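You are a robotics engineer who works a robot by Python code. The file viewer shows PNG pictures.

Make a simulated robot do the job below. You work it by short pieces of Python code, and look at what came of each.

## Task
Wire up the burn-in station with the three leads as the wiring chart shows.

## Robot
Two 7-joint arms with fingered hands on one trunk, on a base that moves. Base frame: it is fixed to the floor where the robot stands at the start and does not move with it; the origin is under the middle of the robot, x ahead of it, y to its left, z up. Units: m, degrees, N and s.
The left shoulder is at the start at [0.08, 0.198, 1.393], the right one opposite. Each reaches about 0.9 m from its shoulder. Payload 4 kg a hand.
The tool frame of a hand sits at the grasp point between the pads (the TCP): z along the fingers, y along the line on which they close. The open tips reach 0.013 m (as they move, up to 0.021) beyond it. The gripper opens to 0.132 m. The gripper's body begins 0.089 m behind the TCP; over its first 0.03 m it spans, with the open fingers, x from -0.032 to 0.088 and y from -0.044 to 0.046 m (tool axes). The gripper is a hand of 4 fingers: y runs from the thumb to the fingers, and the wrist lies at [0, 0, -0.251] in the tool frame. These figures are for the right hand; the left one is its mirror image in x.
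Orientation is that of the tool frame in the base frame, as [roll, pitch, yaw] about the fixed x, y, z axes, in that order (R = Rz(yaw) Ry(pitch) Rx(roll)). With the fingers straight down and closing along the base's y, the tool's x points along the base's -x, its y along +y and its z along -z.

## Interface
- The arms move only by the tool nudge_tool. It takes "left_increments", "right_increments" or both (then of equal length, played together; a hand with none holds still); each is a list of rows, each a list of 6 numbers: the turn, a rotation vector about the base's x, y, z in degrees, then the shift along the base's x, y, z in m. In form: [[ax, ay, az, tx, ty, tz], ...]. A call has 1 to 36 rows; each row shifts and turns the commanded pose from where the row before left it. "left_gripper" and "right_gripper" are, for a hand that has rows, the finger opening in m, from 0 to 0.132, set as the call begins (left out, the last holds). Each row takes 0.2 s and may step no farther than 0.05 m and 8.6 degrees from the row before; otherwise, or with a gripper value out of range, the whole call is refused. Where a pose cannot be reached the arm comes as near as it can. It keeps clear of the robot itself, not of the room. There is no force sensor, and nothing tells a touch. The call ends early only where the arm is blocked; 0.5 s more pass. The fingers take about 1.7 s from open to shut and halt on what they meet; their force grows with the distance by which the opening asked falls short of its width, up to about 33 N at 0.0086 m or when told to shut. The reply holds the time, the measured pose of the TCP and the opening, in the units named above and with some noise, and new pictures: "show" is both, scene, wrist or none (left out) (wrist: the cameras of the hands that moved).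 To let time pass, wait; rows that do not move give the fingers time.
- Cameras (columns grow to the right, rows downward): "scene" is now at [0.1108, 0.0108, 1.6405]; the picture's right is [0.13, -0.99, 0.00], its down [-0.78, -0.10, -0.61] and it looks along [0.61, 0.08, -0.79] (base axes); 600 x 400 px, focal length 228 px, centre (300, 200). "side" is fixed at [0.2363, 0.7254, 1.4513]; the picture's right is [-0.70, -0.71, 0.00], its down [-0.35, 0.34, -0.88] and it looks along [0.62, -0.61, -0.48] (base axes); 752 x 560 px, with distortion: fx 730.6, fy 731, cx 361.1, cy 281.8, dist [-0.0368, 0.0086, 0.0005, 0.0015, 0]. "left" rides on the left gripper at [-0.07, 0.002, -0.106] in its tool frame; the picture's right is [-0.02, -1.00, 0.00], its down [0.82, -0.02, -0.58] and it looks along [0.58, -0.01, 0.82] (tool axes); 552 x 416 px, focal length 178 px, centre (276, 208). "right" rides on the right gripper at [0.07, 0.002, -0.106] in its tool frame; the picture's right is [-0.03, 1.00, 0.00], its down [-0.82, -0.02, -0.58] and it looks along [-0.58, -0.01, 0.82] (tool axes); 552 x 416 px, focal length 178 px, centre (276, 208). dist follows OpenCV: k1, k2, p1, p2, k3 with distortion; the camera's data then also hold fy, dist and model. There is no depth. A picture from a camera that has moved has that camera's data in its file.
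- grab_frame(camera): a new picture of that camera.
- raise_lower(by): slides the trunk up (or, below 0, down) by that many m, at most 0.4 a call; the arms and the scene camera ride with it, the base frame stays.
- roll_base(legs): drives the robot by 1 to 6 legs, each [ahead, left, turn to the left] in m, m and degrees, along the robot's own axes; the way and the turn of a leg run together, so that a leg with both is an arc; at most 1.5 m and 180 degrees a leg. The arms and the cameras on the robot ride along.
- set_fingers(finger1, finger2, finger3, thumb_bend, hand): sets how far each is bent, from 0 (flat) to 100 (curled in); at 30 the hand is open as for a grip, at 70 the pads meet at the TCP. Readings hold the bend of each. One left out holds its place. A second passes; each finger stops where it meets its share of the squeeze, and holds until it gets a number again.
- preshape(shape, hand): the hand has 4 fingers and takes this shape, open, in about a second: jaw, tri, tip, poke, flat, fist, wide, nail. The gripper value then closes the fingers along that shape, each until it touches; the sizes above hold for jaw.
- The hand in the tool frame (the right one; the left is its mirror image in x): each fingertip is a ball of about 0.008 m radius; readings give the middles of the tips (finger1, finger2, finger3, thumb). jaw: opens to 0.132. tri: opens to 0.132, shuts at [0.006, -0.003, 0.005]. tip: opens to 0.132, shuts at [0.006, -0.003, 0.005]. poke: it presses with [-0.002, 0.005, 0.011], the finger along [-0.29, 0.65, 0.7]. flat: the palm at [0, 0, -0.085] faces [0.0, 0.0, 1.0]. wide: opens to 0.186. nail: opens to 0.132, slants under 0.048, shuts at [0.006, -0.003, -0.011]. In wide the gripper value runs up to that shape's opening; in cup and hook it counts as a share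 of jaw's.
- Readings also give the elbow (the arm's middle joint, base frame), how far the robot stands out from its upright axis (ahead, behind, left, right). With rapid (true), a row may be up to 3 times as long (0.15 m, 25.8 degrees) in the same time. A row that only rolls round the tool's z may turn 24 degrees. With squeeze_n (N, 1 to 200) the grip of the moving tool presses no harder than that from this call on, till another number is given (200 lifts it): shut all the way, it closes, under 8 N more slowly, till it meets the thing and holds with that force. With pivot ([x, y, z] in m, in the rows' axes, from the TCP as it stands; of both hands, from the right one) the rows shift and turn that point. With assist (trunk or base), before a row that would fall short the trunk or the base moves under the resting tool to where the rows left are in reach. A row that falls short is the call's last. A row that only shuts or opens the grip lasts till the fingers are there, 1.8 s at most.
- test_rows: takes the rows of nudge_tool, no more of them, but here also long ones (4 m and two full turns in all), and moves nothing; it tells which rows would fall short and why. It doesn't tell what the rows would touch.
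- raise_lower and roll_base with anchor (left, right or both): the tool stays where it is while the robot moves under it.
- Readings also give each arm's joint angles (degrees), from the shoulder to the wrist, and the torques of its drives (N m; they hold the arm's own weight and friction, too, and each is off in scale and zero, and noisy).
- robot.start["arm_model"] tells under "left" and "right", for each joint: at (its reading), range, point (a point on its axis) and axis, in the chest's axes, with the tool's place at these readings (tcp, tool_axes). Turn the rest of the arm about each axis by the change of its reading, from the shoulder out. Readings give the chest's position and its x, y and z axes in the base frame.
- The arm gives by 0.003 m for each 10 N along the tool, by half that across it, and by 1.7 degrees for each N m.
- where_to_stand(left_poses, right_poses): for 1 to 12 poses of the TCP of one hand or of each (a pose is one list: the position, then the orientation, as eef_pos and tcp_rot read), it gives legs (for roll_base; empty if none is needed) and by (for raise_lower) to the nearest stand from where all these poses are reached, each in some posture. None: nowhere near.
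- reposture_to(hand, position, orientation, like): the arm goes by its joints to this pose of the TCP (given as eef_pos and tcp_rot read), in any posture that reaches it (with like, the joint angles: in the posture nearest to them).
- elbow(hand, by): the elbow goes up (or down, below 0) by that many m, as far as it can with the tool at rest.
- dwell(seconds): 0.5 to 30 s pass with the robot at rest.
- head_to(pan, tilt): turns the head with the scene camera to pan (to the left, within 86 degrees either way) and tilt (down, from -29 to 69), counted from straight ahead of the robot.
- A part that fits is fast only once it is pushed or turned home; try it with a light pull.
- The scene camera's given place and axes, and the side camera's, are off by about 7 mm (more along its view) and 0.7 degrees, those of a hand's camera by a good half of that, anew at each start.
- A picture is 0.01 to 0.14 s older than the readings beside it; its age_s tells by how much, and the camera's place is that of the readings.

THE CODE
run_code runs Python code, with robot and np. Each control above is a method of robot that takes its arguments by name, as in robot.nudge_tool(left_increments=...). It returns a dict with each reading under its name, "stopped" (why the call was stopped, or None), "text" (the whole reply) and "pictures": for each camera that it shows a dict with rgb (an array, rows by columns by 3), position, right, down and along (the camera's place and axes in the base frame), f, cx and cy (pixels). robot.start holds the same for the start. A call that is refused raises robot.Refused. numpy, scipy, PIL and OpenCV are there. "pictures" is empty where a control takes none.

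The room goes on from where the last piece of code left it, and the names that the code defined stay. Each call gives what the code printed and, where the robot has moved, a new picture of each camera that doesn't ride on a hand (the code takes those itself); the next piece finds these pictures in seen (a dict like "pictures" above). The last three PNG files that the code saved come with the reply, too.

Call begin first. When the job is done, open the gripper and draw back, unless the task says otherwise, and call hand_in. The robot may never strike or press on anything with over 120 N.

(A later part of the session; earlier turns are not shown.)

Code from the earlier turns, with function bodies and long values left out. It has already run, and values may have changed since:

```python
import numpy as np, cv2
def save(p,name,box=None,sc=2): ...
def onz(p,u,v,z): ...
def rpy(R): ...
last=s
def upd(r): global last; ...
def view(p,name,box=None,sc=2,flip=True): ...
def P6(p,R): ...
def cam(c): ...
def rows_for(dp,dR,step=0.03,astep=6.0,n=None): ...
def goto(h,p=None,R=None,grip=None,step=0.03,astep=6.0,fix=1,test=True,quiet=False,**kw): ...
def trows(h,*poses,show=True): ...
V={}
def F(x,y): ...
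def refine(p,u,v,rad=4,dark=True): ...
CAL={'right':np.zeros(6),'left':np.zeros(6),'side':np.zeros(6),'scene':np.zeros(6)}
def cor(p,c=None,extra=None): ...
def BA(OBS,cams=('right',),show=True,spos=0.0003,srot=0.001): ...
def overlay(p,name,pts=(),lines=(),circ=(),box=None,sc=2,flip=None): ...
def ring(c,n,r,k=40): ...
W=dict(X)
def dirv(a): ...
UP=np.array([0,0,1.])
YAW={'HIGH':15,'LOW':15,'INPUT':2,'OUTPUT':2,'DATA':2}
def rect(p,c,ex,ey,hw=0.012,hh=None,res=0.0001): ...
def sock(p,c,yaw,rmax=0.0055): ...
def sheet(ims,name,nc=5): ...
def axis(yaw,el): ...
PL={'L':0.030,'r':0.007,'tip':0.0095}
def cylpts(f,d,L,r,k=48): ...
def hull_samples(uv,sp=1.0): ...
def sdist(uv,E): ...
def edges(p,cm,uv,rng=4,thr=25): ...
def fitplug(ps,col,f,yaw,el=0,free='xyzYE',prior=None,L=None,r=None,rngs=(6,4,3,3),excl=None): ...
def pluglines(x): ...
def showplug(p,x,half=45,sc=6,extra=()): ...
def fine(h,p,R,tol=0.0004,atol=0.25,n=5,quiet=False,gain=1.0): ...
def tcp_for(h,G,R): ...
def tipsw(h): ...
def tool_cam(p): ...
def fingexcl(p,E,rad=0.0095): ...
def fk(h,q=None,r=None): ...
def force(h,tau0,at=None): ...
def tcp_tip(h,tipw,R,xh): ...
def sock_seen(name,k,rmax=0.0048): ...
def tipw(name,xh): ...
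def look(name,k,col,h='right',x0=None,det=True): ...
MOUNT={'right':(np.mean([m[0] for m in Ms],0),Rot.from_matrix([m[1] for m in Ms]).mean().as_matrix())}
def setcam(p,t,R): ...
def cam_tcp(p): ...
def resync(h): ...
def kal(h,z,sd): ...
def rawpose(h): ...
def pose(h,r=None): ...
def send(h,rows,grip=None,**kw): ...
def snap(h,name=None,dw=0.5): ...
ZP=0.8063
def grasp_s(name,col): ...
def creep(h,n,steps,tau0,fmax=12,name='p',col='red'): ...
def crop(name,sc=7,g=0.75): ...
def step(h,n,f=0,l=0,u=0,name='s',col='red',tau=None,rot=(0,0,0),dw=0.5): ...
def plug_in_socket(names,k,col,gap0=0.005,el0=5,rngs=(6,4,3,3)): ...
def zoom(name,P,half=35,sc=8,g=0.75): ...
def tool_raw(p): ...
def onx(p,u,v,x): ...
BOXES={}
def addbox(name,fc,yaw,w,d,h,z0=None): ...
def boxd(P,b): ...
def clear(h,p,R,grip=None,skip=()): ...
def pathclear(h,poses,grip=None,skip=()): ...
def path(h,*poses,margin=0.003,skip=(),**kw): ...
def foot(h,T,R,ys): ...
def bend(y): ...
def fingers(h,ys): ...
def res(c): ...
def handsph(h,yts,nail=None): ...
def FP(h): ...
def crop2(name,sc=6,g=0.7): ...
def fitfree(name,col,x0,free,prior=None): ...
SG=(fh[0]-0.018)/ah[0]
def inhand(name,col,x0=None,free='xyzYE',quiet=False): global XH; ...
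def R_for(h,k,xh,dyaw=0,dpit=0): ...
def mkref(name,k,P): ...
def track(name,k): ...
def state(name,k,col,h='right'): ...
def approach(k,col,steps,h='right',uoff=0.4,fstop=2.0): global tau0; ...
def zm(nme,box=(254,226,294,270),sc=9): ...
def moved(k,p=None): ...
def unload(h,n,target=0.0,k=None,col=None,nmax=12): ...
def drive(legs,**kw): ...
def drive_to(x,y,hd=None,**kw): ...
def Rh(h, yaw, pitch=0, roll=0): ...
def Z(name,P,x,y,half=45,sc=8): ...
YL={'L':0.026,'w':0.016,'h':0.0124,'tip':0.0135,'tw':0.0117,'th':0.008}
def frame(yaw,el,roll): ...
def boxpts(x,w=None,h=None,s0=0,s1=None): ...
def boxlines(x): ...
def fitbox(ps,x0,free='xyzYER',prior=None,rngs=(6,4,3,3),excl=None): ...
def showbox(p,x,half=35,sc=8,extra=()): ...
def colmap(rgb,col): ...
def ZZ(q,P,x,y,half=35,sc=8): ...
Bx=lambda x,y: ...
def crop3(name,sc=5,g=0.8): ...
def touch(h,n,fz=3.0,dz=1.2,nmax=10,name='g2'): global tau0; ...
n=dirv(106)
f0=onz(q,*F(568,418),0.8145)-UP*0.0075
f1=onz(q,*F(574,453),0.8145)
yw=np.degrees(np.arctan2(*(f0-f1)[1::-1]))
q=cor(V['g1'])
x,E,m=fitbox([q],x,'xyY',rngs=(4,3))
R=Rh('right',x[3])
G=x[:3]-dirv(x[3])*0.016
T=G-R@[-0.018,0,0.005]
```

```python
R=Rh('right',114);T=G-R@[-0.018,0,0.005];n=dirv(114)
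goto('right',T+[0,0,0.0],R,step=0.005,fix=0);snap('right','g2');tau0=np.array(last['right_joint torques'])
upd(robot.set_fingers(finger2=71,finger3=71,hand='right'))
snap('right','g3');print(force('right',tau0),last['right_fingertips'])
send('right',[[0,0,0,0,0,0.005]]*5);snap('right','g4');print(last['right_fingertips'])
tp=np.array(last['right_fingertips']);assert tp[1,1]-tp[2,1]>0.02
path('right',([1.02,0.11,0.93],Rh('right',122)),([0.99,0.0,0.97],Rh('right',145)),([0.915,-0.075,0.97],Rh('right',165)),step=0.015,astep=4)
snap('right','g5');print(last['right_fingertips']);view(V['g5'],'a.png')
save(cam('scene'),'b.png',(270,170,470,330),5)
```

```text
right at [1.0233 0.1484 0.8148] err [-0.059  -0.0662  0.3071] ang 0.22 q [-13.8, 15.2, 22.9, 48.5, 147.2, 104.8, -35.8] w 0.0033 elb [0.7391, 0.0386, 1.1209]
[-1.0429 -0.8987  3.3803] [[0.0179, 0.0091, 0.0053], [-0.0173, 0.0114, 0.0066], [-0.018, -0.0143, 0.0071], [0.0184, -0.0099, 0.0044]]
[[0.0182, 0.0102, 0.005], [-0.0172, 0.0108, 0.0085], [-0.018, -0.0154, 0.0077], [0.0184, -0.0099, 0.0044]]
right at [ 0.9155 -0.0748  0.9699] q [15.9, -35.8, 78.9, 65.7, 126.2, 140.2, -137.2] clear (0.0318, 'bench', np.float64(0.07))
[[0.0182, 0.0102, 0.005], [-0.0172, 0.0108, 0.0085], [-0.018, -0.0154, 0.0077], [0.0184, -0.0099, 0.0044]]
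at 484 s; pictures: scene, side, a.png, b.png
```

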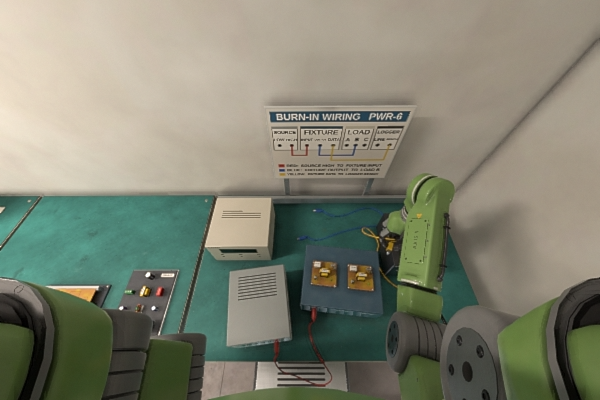

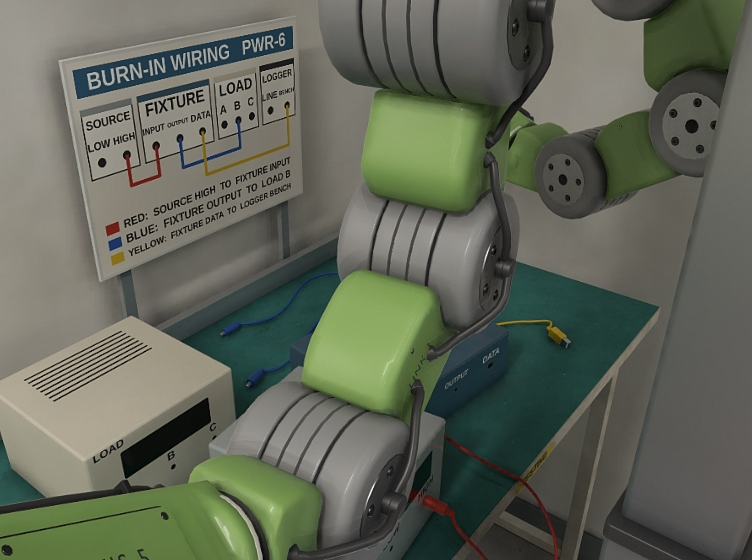

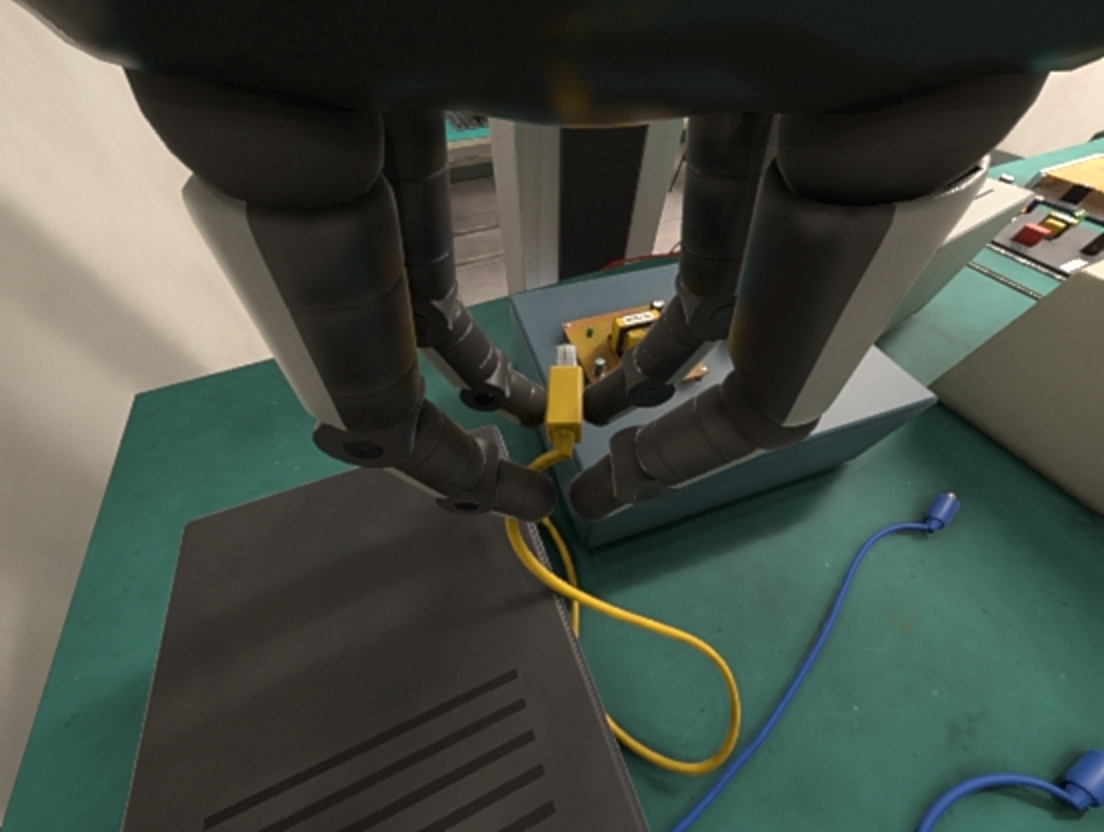

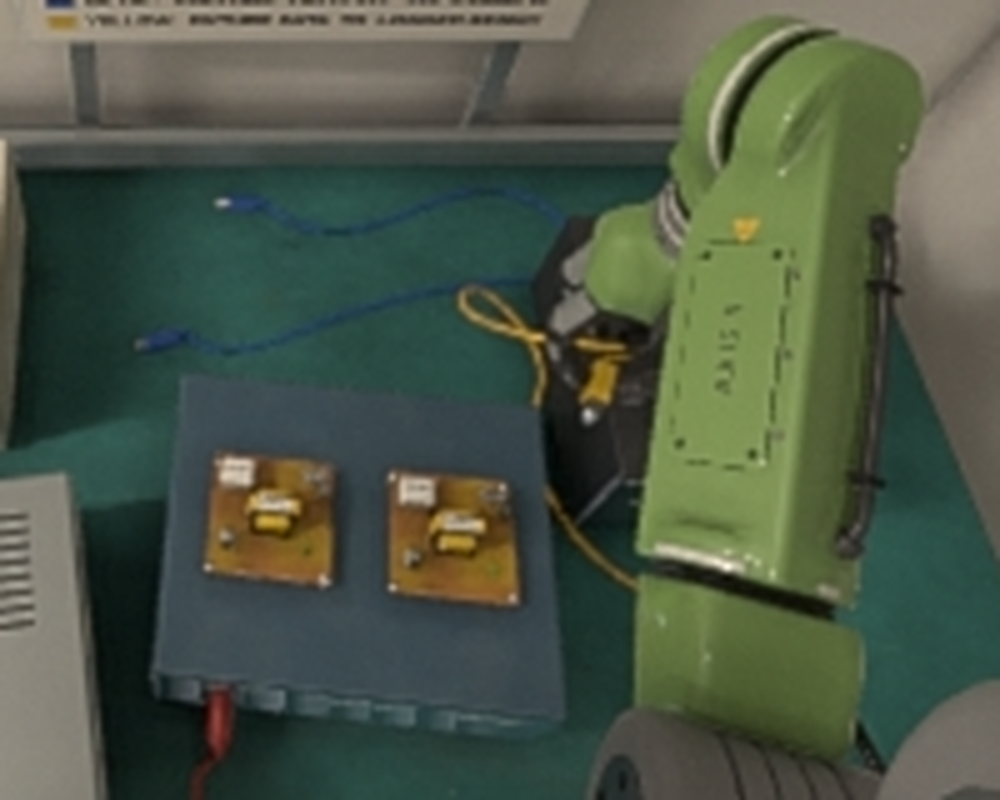

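```python
print(BOXES);print(W);print(YAW);print(PL,YL,SG,XH);print(CAL,MOUNT)
save(cam('side'),'a.png',sc=2);save(cam('scene'),'b.png',sc=2);view(snap('right','t'),'c.png')
print(last['text'])
```

```text
{'fixture': (array([0.8121, 0.072 , 0.8434]), 2, array([0.1015, 0.1275, 0.0435])), 'boards': (array([0.8131, 0.0721, 0.8639]), 2, array([0.0475, 0.1   , 0.064 ])), 'source': (array([0.6943, 0.3155, 0.8659]), 14.6, array([0.101, 0.09 , 0.066])), 'load': (array([0.9506, 0.4479, 0.8634]), 6.8, array([0.1   , 0.111 , 0.0635])), 'logger': (array([ 0.9692, -0.1596,  0.8574]), 4.5, array([0.1075, 0.081 , 0.0575])), 'chart': (array([1.1849, 0.135 , 1.115 ]), 7.6, array([0.015, 0.225, 0.165])), 'rail': (array([1.1738, 0.163 , 0.8199]), 7, array([0.025, 0.6  , 0.02 ])), 'bench': (array([0.8615, 0.3112, 0.7799]), np.float64(5.807783173767277), array([0.31, 1.5 , 0.02]))}
{'DATA': array([ 0.7163, -0.0131,  0.8448]), 'HIGH': array([0.6067, 0.251 , 0.8448]), 'INPUT': array([0.7101, 0.1485, 0.8448]), 'LOW': array([0.584 , 0.3247, 0.8448]), 'OUTPUT': array([0.7114, 0.0685, 0.8448]), 'sp': array([0.5678, 0.2205, 0.8003]), 'Bn': array([ 1.0616,  0.175 ,  0.8038, 97.7955,  0.    ,  0.0263,  0.0064]), 'Bf': array([ 1.1003,  0.1797,  0.8045, 97.8241,  0.    ,  0.0263,  0.0064])}
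{'HIGH': 14.6, 'LOW': 15, 'INPUT': 1.3, 'OUTPUT': 1.3, 'DATA': 1.3}
{'L': 0.0263, 'r': 0.0064, 'tip': 0.0095} {'L': 0.0255, 'w': 0.015, 'h': 0.0124, 'tip': 0.0135, 'tw': 0.0117, 'th': 0.008} 0.014722756944103844 [ 0.0326  0.0001  0.0078  2.1275 -7.797   0.0257  0.0062]
{'right': array([ 0.0024,  0.0016,  0.0095, -0.0034,  0.0043, -0.0014]), 'left': array([0., 0., 0., 0., 0., 0.]), 'side': array([ 0.0015,  0.0022, -0.0005,  0.0041,  0.0032, -0.0109]), 'scene': array([0., 0., 0., 0., 0., 0.])} {'right': (array([ 0.0695,  0.0018, -0.1066]), array([[-0.0251, -0.8161, -0.5774],
       [ 0.9997, -0.0207, -0.0143],
       [-0.0003, -0.5776,  0.8163]]))}
clock: 485.0
left_eef_pos: [0.3711, 0.8795, 1.0487]
left_tcp_rot: [179.9, -29.9, 114.4]
left_grip_width: 0.0296
left_shape: jaw
left_bend: [61.0, 61.0, 61.0, 61.0]
left_fingertips: [[-0.0175, 0.0226, 0.0052], [0.0185, 0.0233, 0.0049], [0.0181, -0.0236, 0.0046], [-0.0186, -0.023, 0.0049]]
left_joint angles: [97.5, -1.8, 46.1, 79.2, 33.5, -115.1, -43.7]
left_joint torques: [0.34, 8.29, 13.64, 9.44, -0.13, 0.24, 0.1]
left_elbow: [0.491, 0.4973, 1.1275]
right_eef_pos: [0.9153, -0.0748, 0.9696]
right_tcp_rot: [-179.9, 0.3, -15.4]
right_grip_width: 0.0041
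right_shape: fingers
right_bend: [69.0, 68.0, 65.0, 69.0]
right_fingertips: [[0.0182, 0.0102, 0.005], [-0.0172, 0.0108, 0.0085], [-0.018, -0.0154, 0.0077], [0.0184, -0.0099, 0.0044]]
right_joint angles: [15.9, -35.8, 78.9, 65.8, 126.2, 140.2, -137.2]
right_joint torques: [-0.18, 6.23, 10.88, 8.11, -0.13, -0.11, -0.06]
right_elbow: [0.6195, -0.0316, 1.1584]
trunk travel left (down, up): [-0.801, 0.039]
robot x, y, heading: [0.4694, 0.1588, 7.5]
stands out: [0.501, 0.275, 0.763, 0.348]
chest position: [0.4728, 0.1605, 1.3915]
chest axes: [[0.9919, 0.1269, -0.0006], [-0.1269, 0.9919, -0.0009], [0.0004, 0.001, 1.0]]
head pan, tilt: [0.0, 55.0]
at 485 s; pictures: scene, side, a.png, b.png, c.png
```

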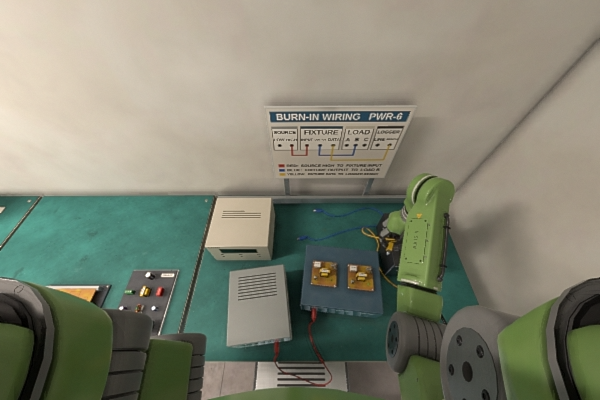

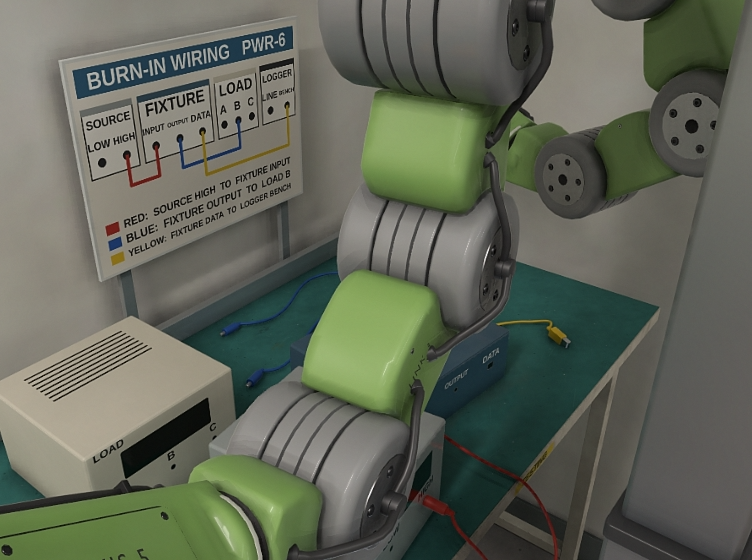

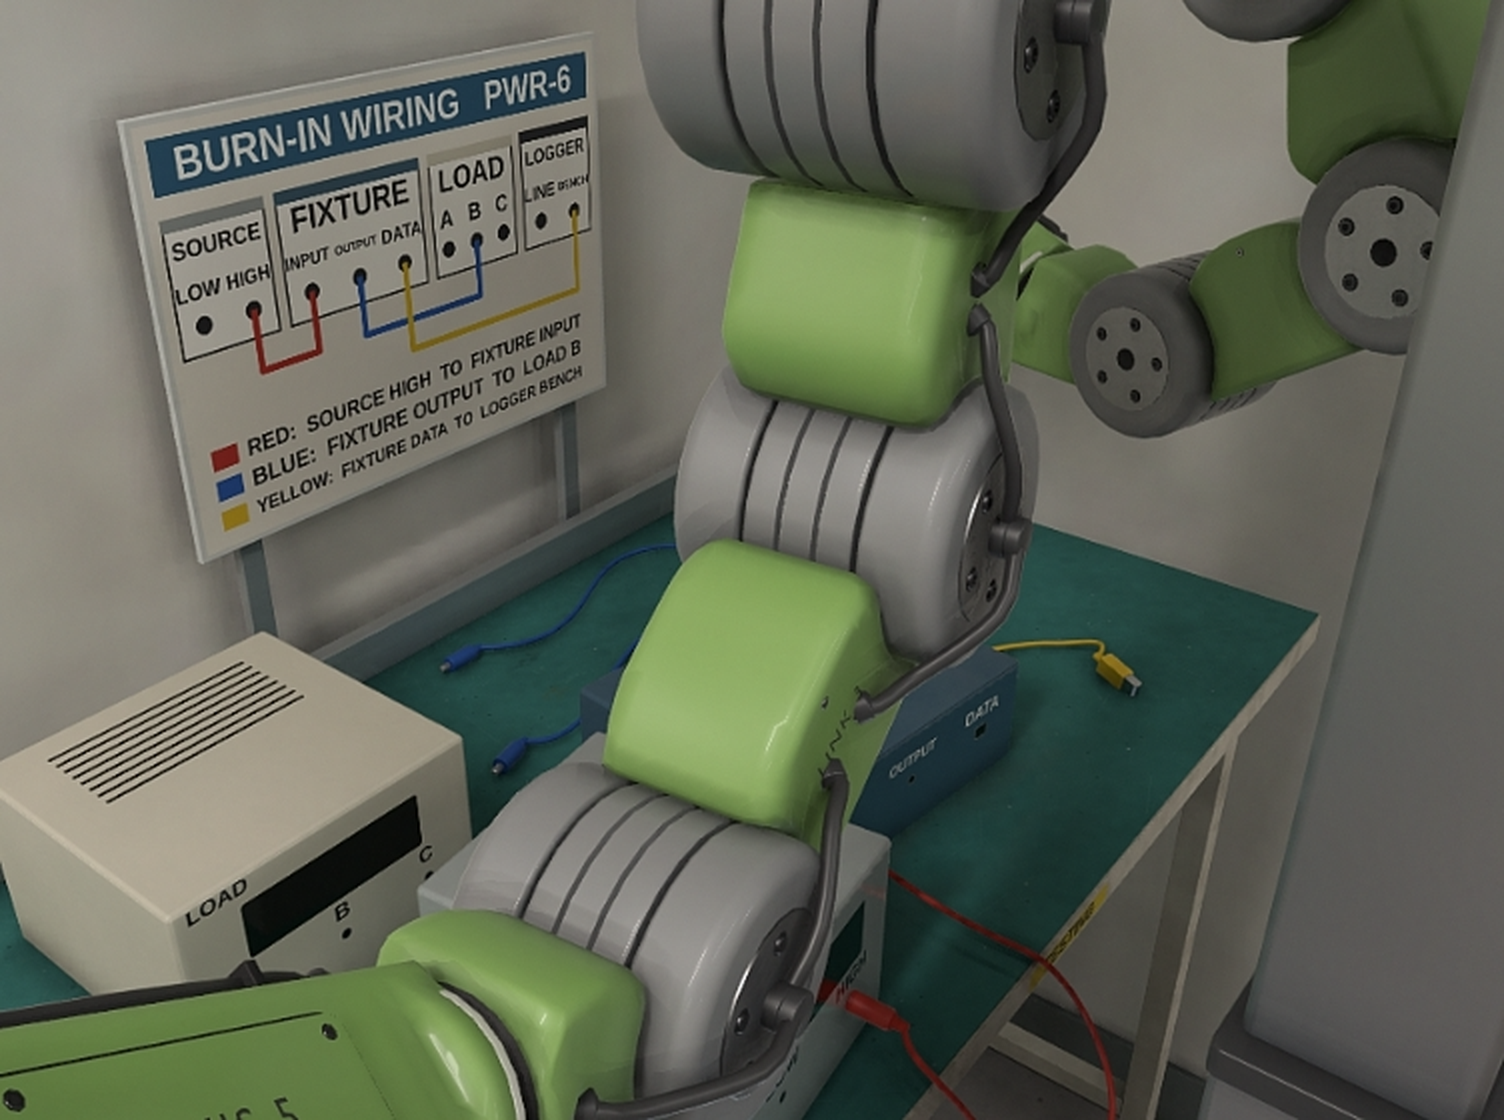

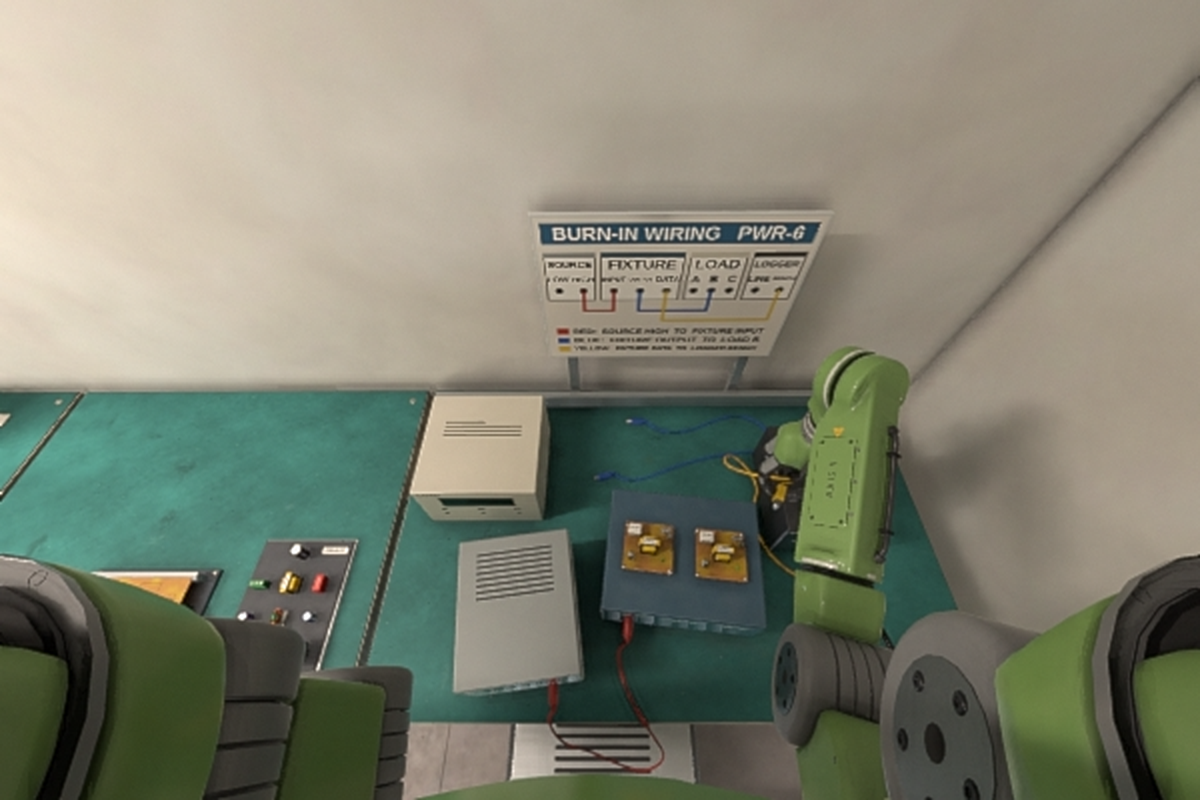

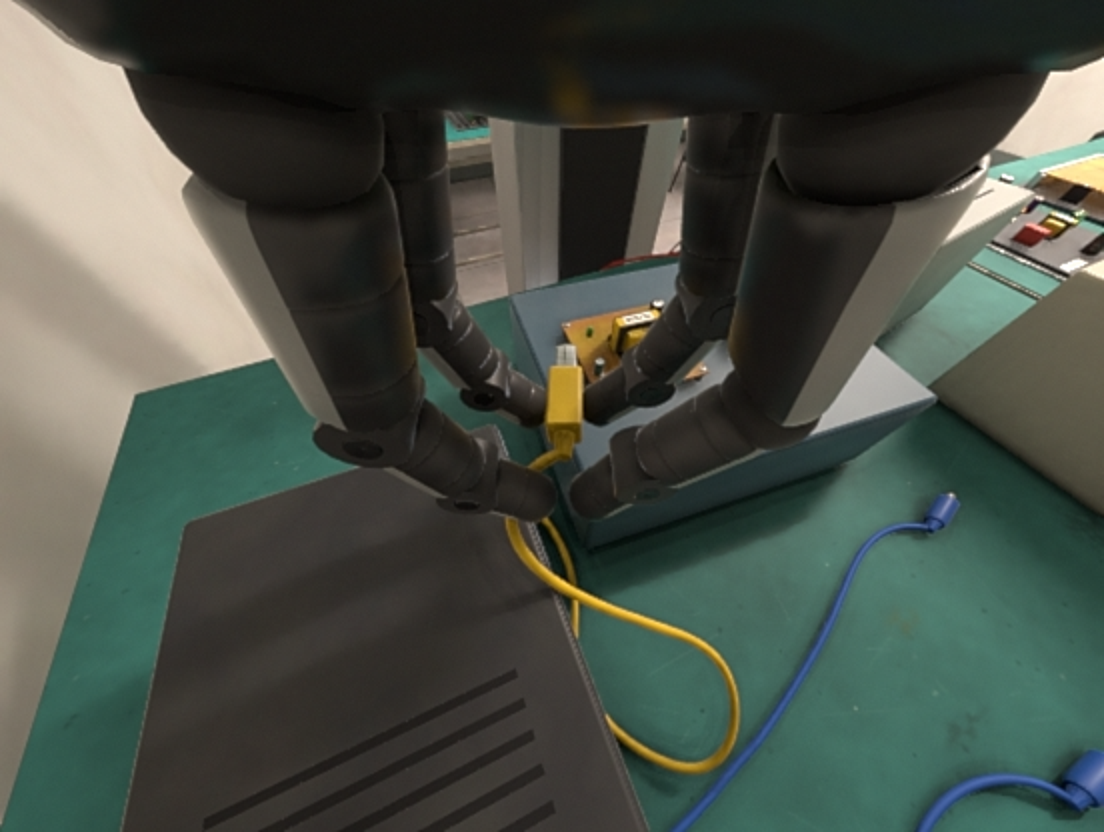

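```python
drive([[-0.11,0,0]])
view(snap('right','t'),'c.png')
p0,R0=pose('right')
for P in [(0.72,-0.125,0.93),(0.68,-0.125,0.83)]:
    pass
R=Rh('right',172);T=np.array([0.70,-0.125,ZP+0.007])-R@np.array([-0.018,0,0.005])
print(T,pathclear('right',[(T+UP*0.1,R),(T+UP*0.01,R)]))
trows('right',(T+UP*0.1,R),(T+UP*0.01,R))
```

```text
base [0.3627, 0.1415, 7.4] chest [0.3639, 0.1484, 1.3919] R [ 0.8072 -0.0884  0.9706] L [0.2612 0.8655 1.0482]
[ 0.7178 -0.1275  0.8183] (0.015, 'fixture', np.float64(2.0))
every row is in reach
at 488 s; pictures: scene, side, c.png
```

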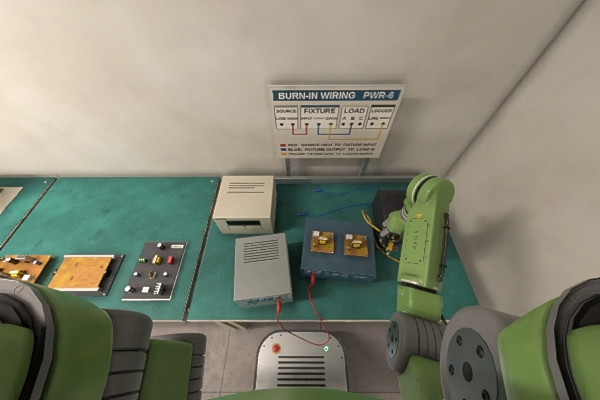

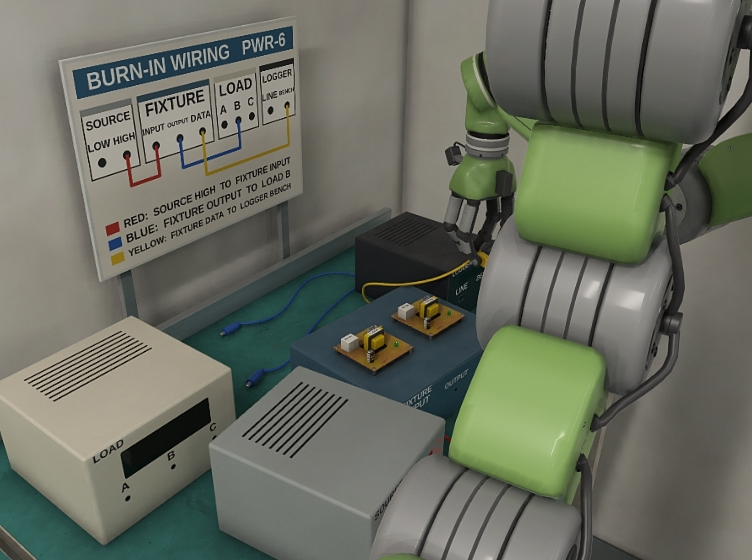

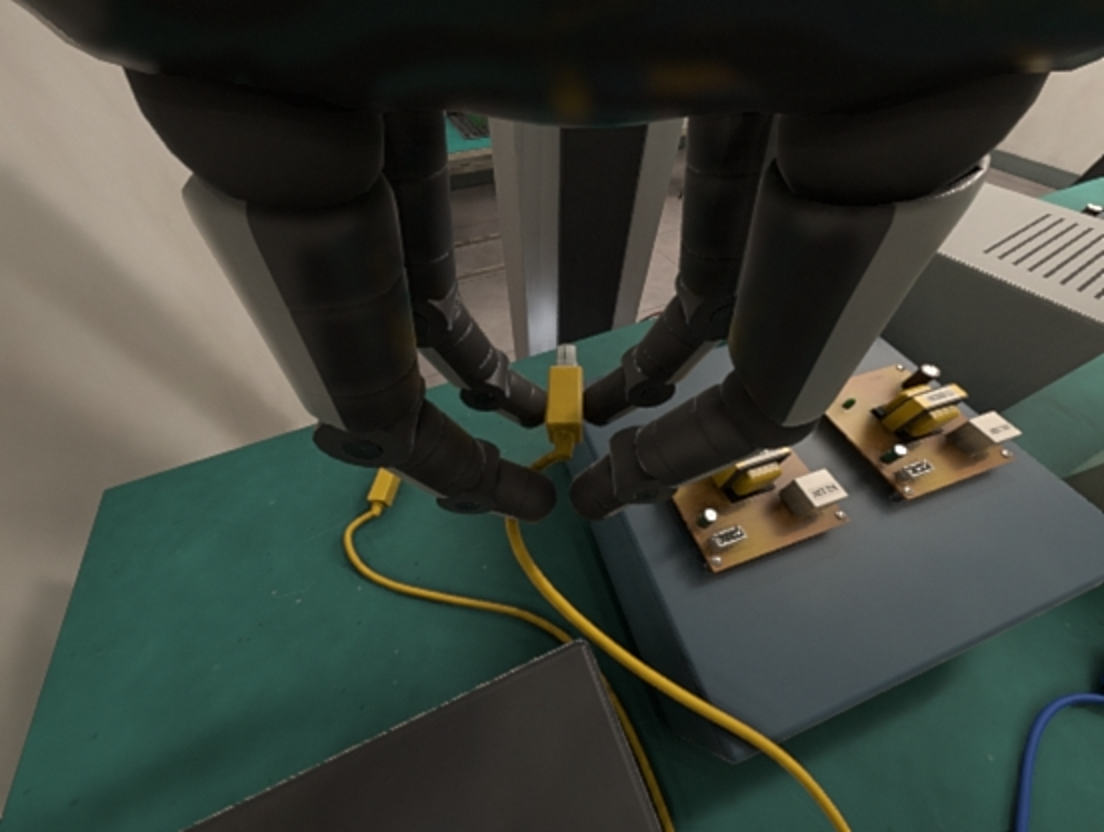

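```python
R=Rh('right',170)
path('right',((0.76,-0.125,0.95),R),step=0.012,astep=2)
view(snap('right','t'),'c.png')
path('right',((0.715,-0.13,0.93),R),step=0.012,astep=2)
view(snap('right','t'),'d.png')
```

```text
STOPPED: stopped in row 6 (right hand): the arm was blocked (arm near the robot's body); the commanded pose is now the measured one
Traceback (most recent call last):
  File "code104", line 2, in <module>
    path('right',((0.76,-0.125,0.95),R),step=0.012,astep=2)
    ~~~~^^^^^^^^^^^^^^^^^^^^^^^^^^^^^^^^^^^^^^^^^^^^^^^^^^^
  File "code44", line 52, in path
    if r['stopped']: raise RuntimeError('stopped')
                     ^^^^^^^^^^^^^^^^^^^^^^^^^^^^^
RuntimeError: stopped
at 490 s; pictures: scene, side
```

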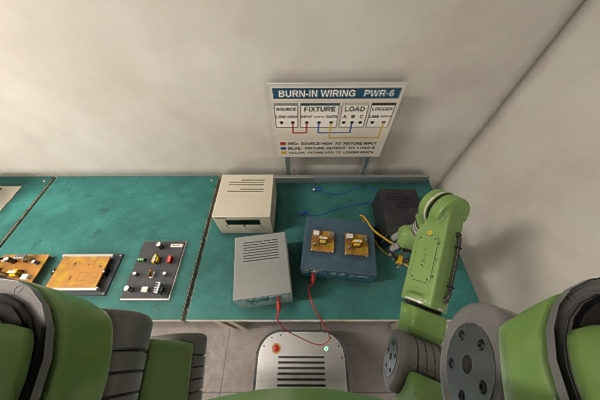

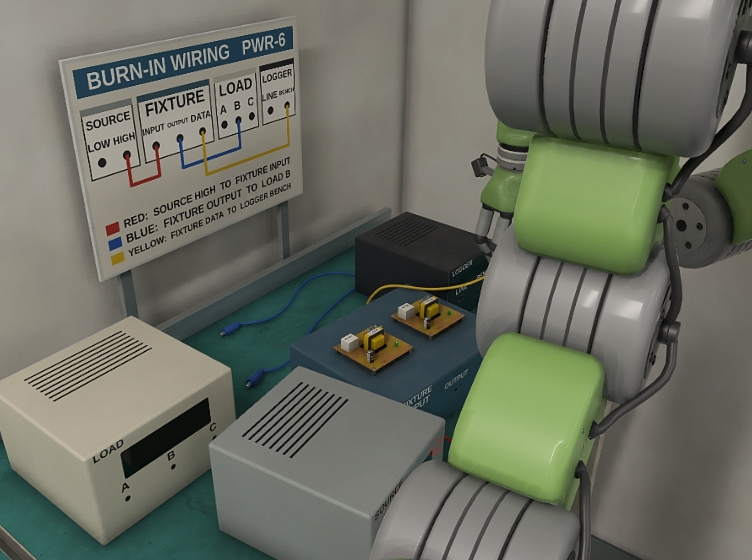

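```python
print(last['text']);view(snap('right','t'),'c.png')
```

```text
clock: 490.3
left_eef_pos: [0.261, 0.8654, 1.0482]
left_tcp_rot: [179.9, -29.9, 114.5]
left_grip_width: 0.0296
left_shape: jaw
left_bend: [61.0, 61.0, 61.0, 61.0]
left_fingertips: [[-0.0175, 0.0226, 0.0052], [0.0185, 0.0233, 0.0049], [0.0181, -0.0236, 0.0046], [-0.0186, -0.023, 0.0049]]
left_joint angles: [97.5, -2.1, 47.9, 78.3, 34.0, -116.0, -43.2]
left_joint torques: [0.08, 8.42, 13.92, 9.56, -0.19, 0.2, 0.11]
left_elbow: [0.3803, 0.4871, 1.1279]
right_eef_pos: [0.7703, -0.115, 0.9552]
right_tcp_rot: [179.8, -0.1, -11.5]
right_grip_width: 0.0041
right_shape: fingers
right_bend: [69.0, 68.0, 65.0, 69.0]
right_fingertips: [[0.0182, 0.0102, 0.005], [-0.0172, 0.0108, 0.0085], [-0.018, -0.0154, 0.0077], [0.0184, -0.0099, 0.0044]]
right_joint angles: [21.4, -42.4, 76.7, 74.6, 126.2, 139.6, -146.3]
right_joint torques: [-0.25, 4.78, 10.3, 7.85, -0.16, -0.07, -0.01]
right_elbow: [0.4787, -0.0428, 1.1436]
right joints allow a turn about the tool's z of: [330.0, 0.0]
trunk travel left (down, up): [-0.794, 0.046]
robot x, y, heading: [0.3627, 0.1415, 7.4]
stands out: [0.463, 0.275, 0.763, 0.369]
chest position: [0.3656, 0.1487, 1.3853]
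chest axes: [[0.9918, 0.1277, -0.0007], [-0.1277, 0.9918, -0.0009], [0.0006, 0.001, 1.0]]
head pan, tilt: [0.0, 55.0]
stopped in row 6 (right hand): the arm was blocked (arm near the robot's body); the commanded pose is now the measured one
at 491 s; pictures: scene, side, c.png
```

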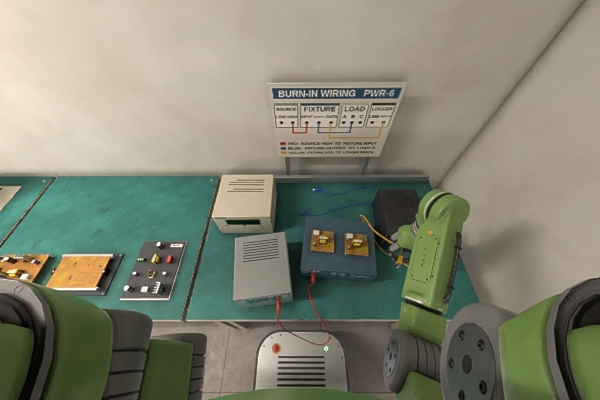

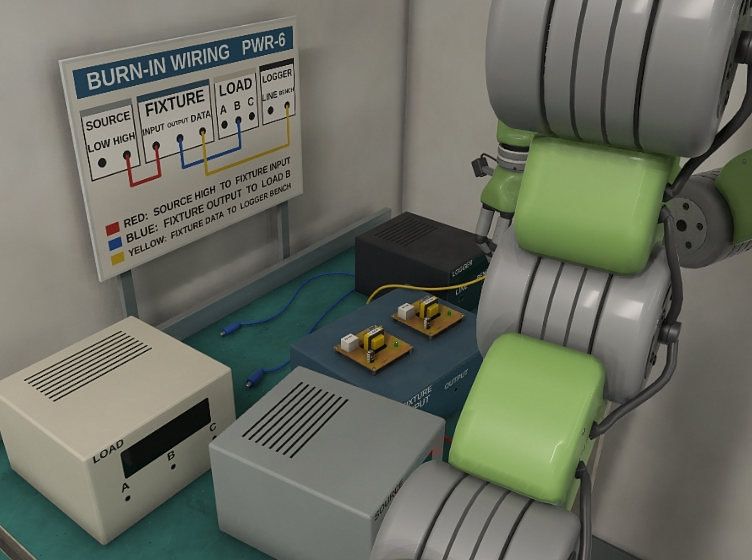

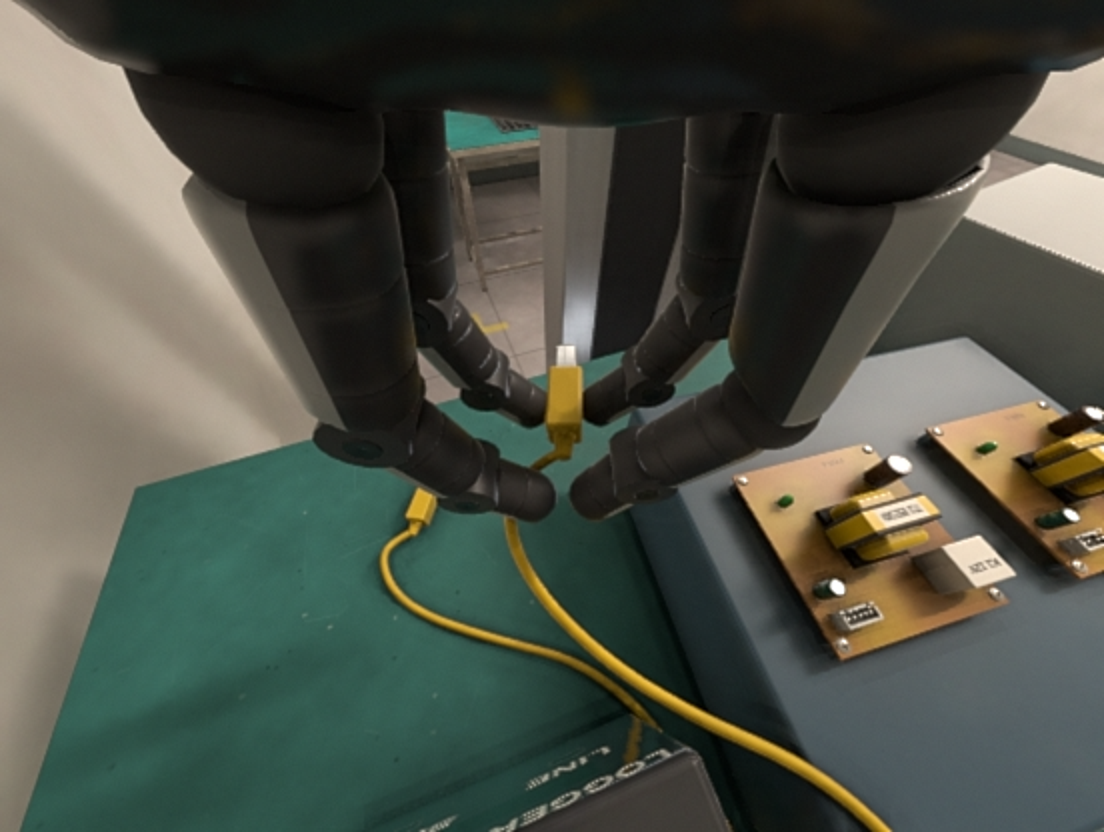

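```python
drive([[-0.055,0,0]])
view(snap('right','t'),'c.png')
print(robot.start['arm_model']['right'])
```

```text
base [0.3078, 0.1409, 7.4] chest [0.3105, 0.1406, 1.385] R [ 0.7171 -0.1217  0.9562] L [0.2063 0.8589 1.0491]
{'at': [-9.67, -53.37, 90.39, 81.05, 105.84, 163.86, 25.51], 'range': [[-107.0, 107.0], [-66.0, 124.0], [-26.0, 95.0], [2.0, 147.0], [-164.0, 164.0], [-164.0, 164.0], [-172.0, 172.0]], 'point': [[0.0786, -0.1977, 0.1002], [0.0787, -0.1977, 0.0002], [-0.0541, -0.2203, -0.1001], [0.074, -0.1985, -0.2124], [0.1757, -0.1812, -0.1982], [0.356, -0.1504, -0.1004], [0.3561, -0.1504, -0.1704]], 'axis': [[0.001, 0.0001, -1.0], [0.168, -0.9858, 0.0], [0.168, -0.9858, 0.0], [0.168, -0.9858, 0.0], [0.8694, 0.1482, 0.4714], [0.7823, 0.373, -0.4989], [0.0014, 0.0004, -1.0]], 'slides': [False, False, False, False, False, False, False], 'tcp': [0.3564, -0.1503, -0.3517], 'tool_axes': [[-1.0, 0.0002, -0.0014], [0.0002, 1.0, 0.0004], [0.0014, 0.0004, -1.0]]}
at 494 s; pictures: scene, side, c.png
```

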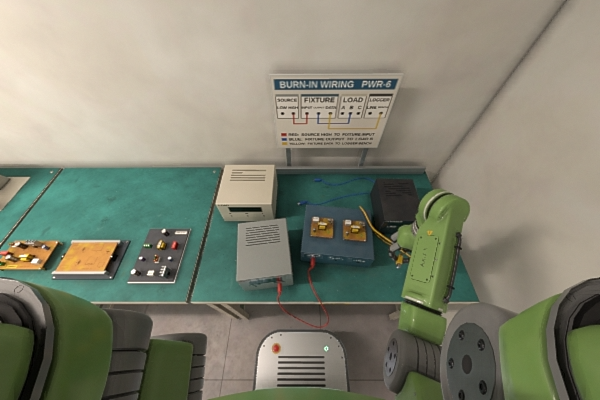

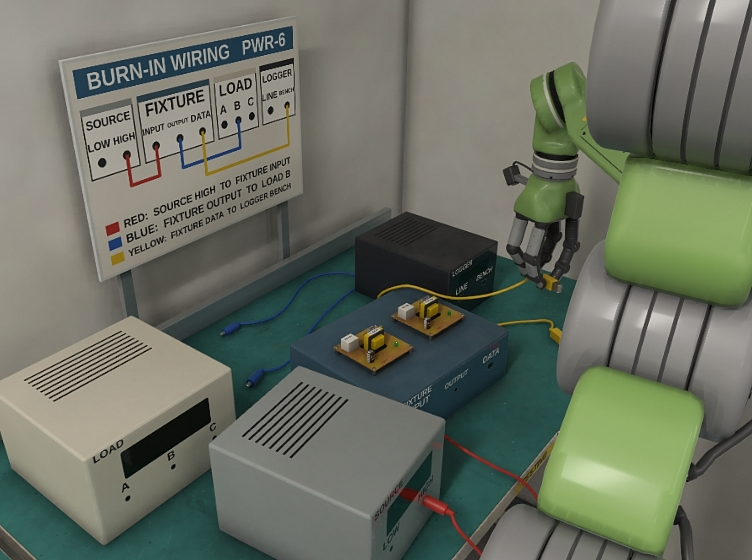

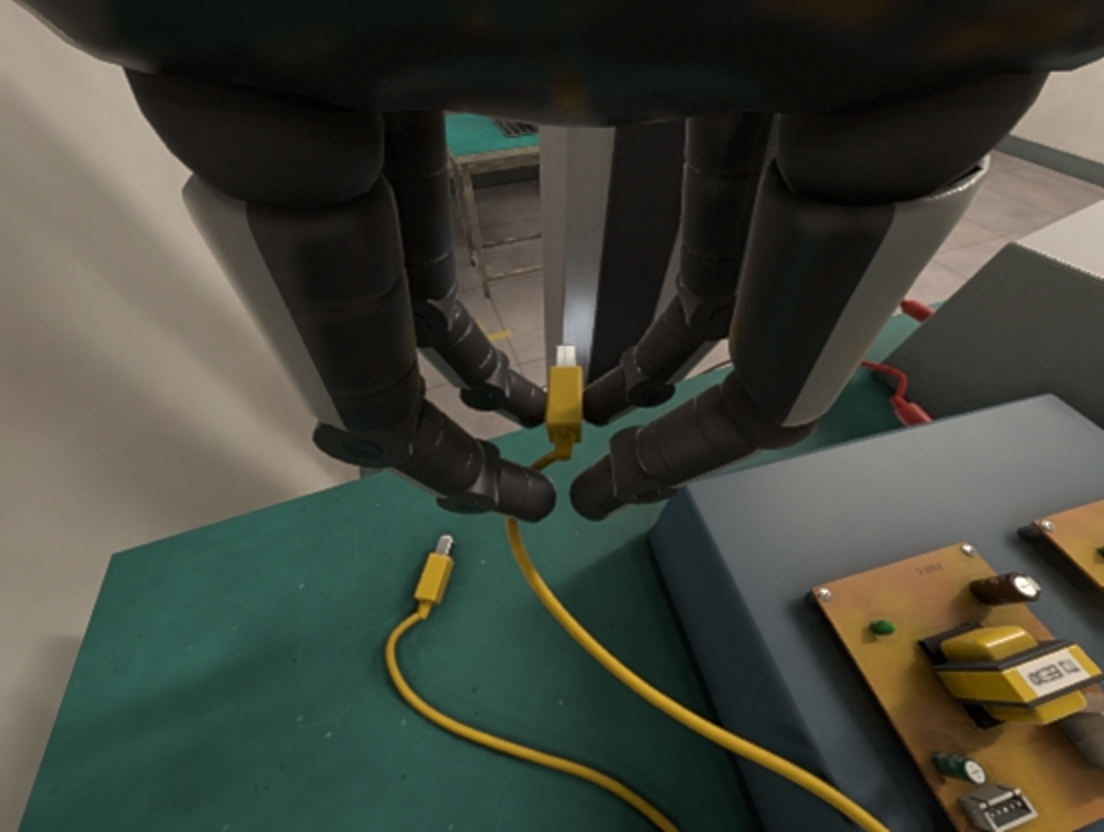

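```python
R=Rh('right',170)
path('right',((0.712,-0.135,0.90),R),step=0.012,astep=2)
view(snap('right','t'),'c.png')
path('right',((0.705,-0.135,0.845),R),step=0.012,astep=2)
view(snap('right','t'),'d.png')
```

```text
right at [ 0.712  -0.1354  0.8998] q [24.5, -38.8, 65.8, 74.3, 135.4, 126.3, -141.7] clear (0.0414, 'fixture', np.float64(1.0))
right at [ 0.7047 -0.1345  0.8451] q [24.7, -35.7, 56.9, 73.0, 141.9, 115.7, -135.8] clear (0.0272, 'fixture', np.float64(1.0))
at 499 s; pictures: scene, side, c.png, d.png
```

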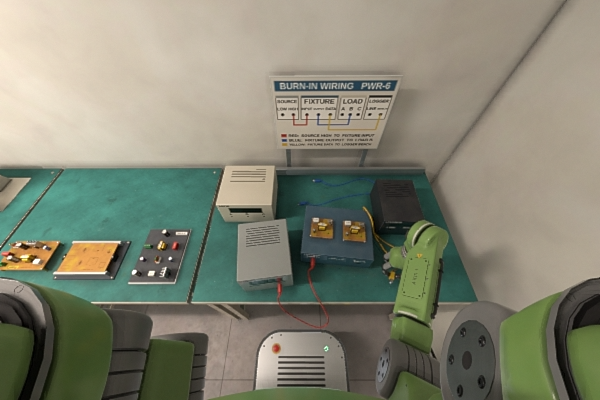

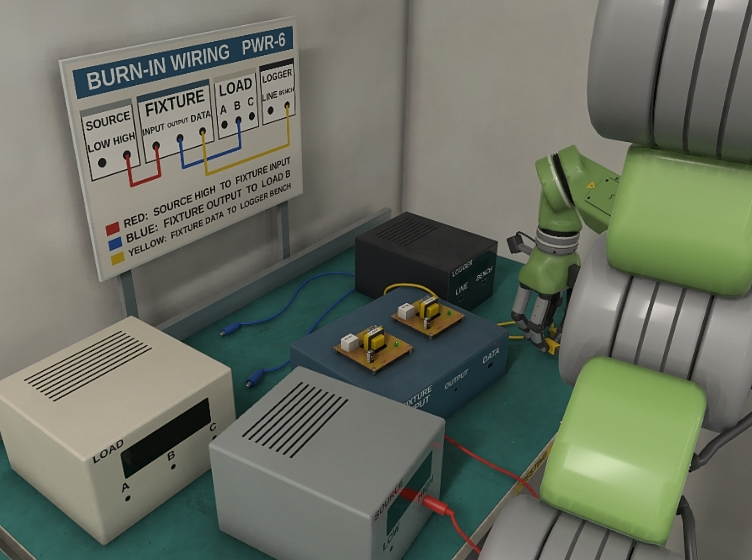

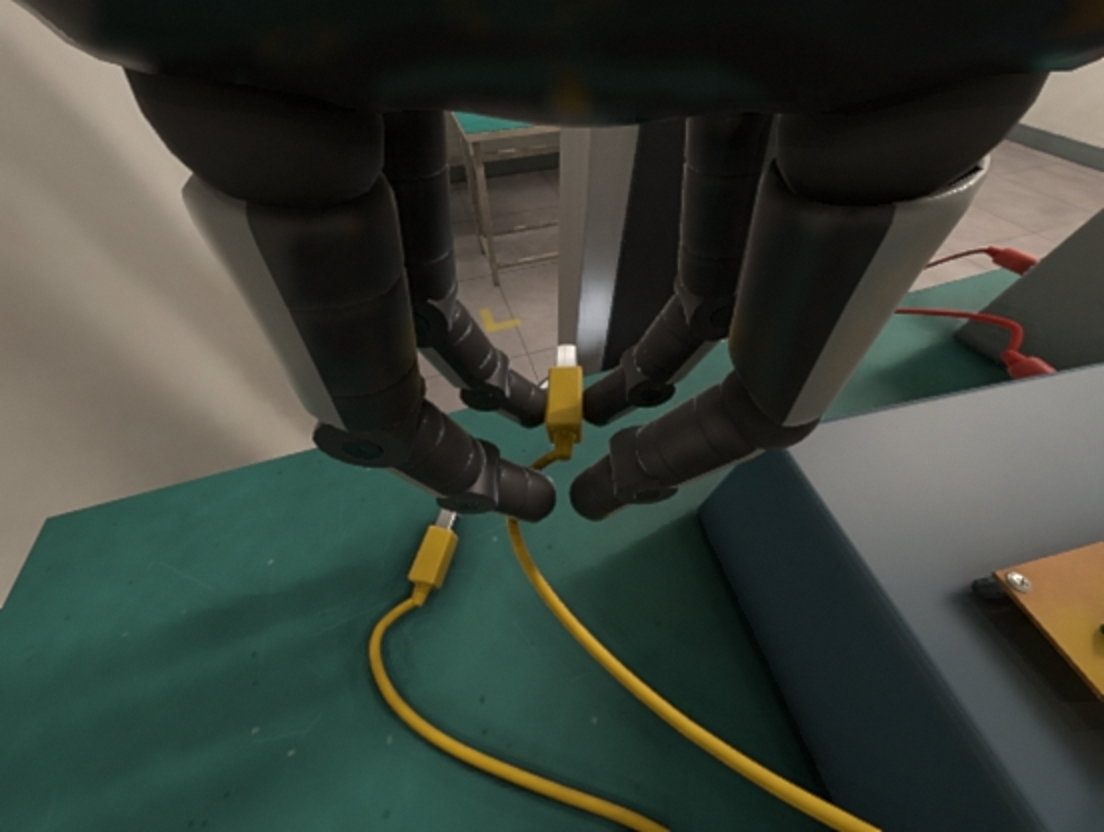

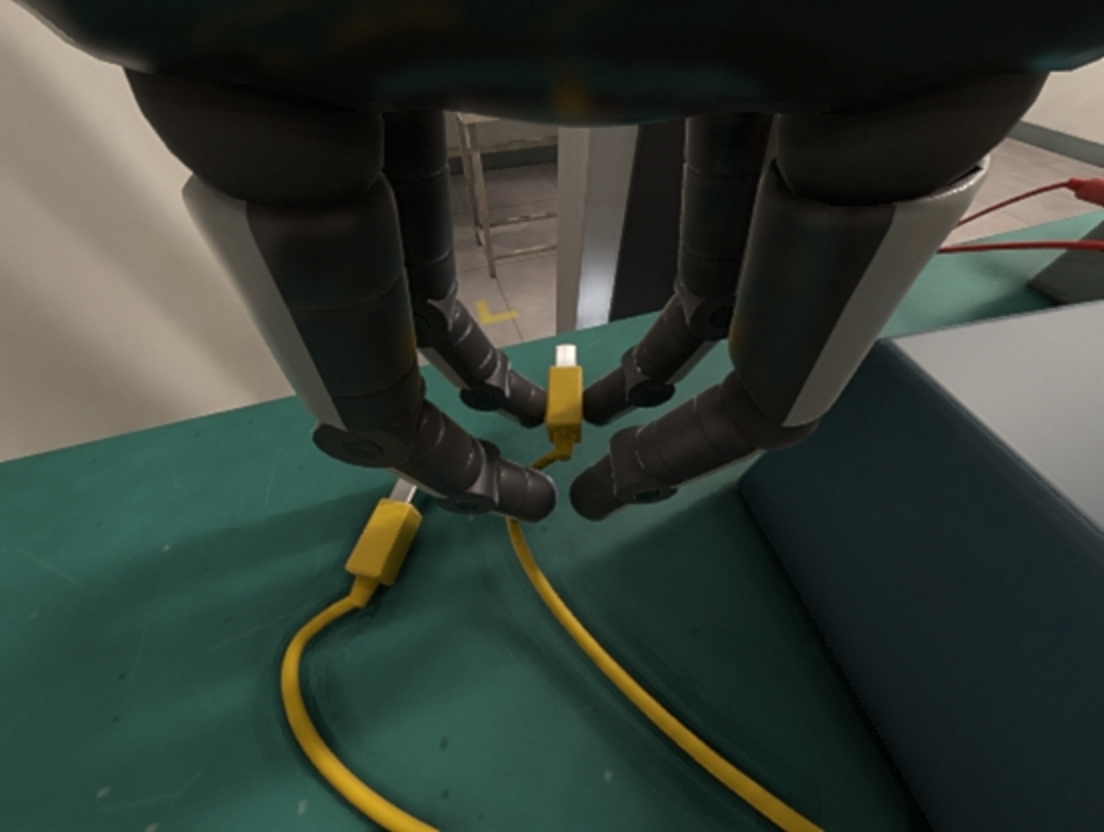

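```python
path('right',((0.703,-0.128,0.824),R),step=0.008,astep=2)
touch('right',dirv(170),fz=1.5,dz=1.2)
view(V['g2'],'c.png',box=(176,140,376,290),sc=5)
```

```text
right at [ 0.7036 -0.1278  0.8241] q [23.3, -34.3, 53.5, 72.1, 143.6, 111.3, -132.1] clear (0.0111, 'bench', np.float64(1.0))
g2 tcp [ 0.7035 -0.128   0.8223] F [ 0.9 -0.1  0.9] [-17.2  10.8   8.5 -18.  -15.4   7.7]
g2 tcp [ 0.7036 -0.128   0.8213] F [0.4 0.1 0.3] [-17.2  10.8   8.5 -18.  -15.4   7.7]
g2 tcp [ 0.7032 -0.1285  0.8198] F [ 0.2 -0.1 -0. ] [-17.2  10.8   8.5 -18.  -15.4   7.7]
g2 tcp [ 0.7032 -0.1283  0.8186] F [ 0.1 -0.1  0.3] [-17.2  10.8   8.5 -18.  -15.4   7.7]
g2 tcp [ 0.7032 -0.1283  0.8171] F [0.6 0.2 0.9] [-17.2  10.8   8.5 -18.  -15.4   7.7]
g2 tcp [ 0.7033 -0.1283  0.8162] F [ 0.4 -0.   1.5] [-17.2  10.8   8.5 -18.  -15.4   7.7]
g2 tcp [ 0.7034 -0.1287  0.8156] F [1.6 0.5 5.2] [-18.3  11.    7.  -18.  -15.4   7.7]
at 512 s; pictures: scene, side, c.png
```

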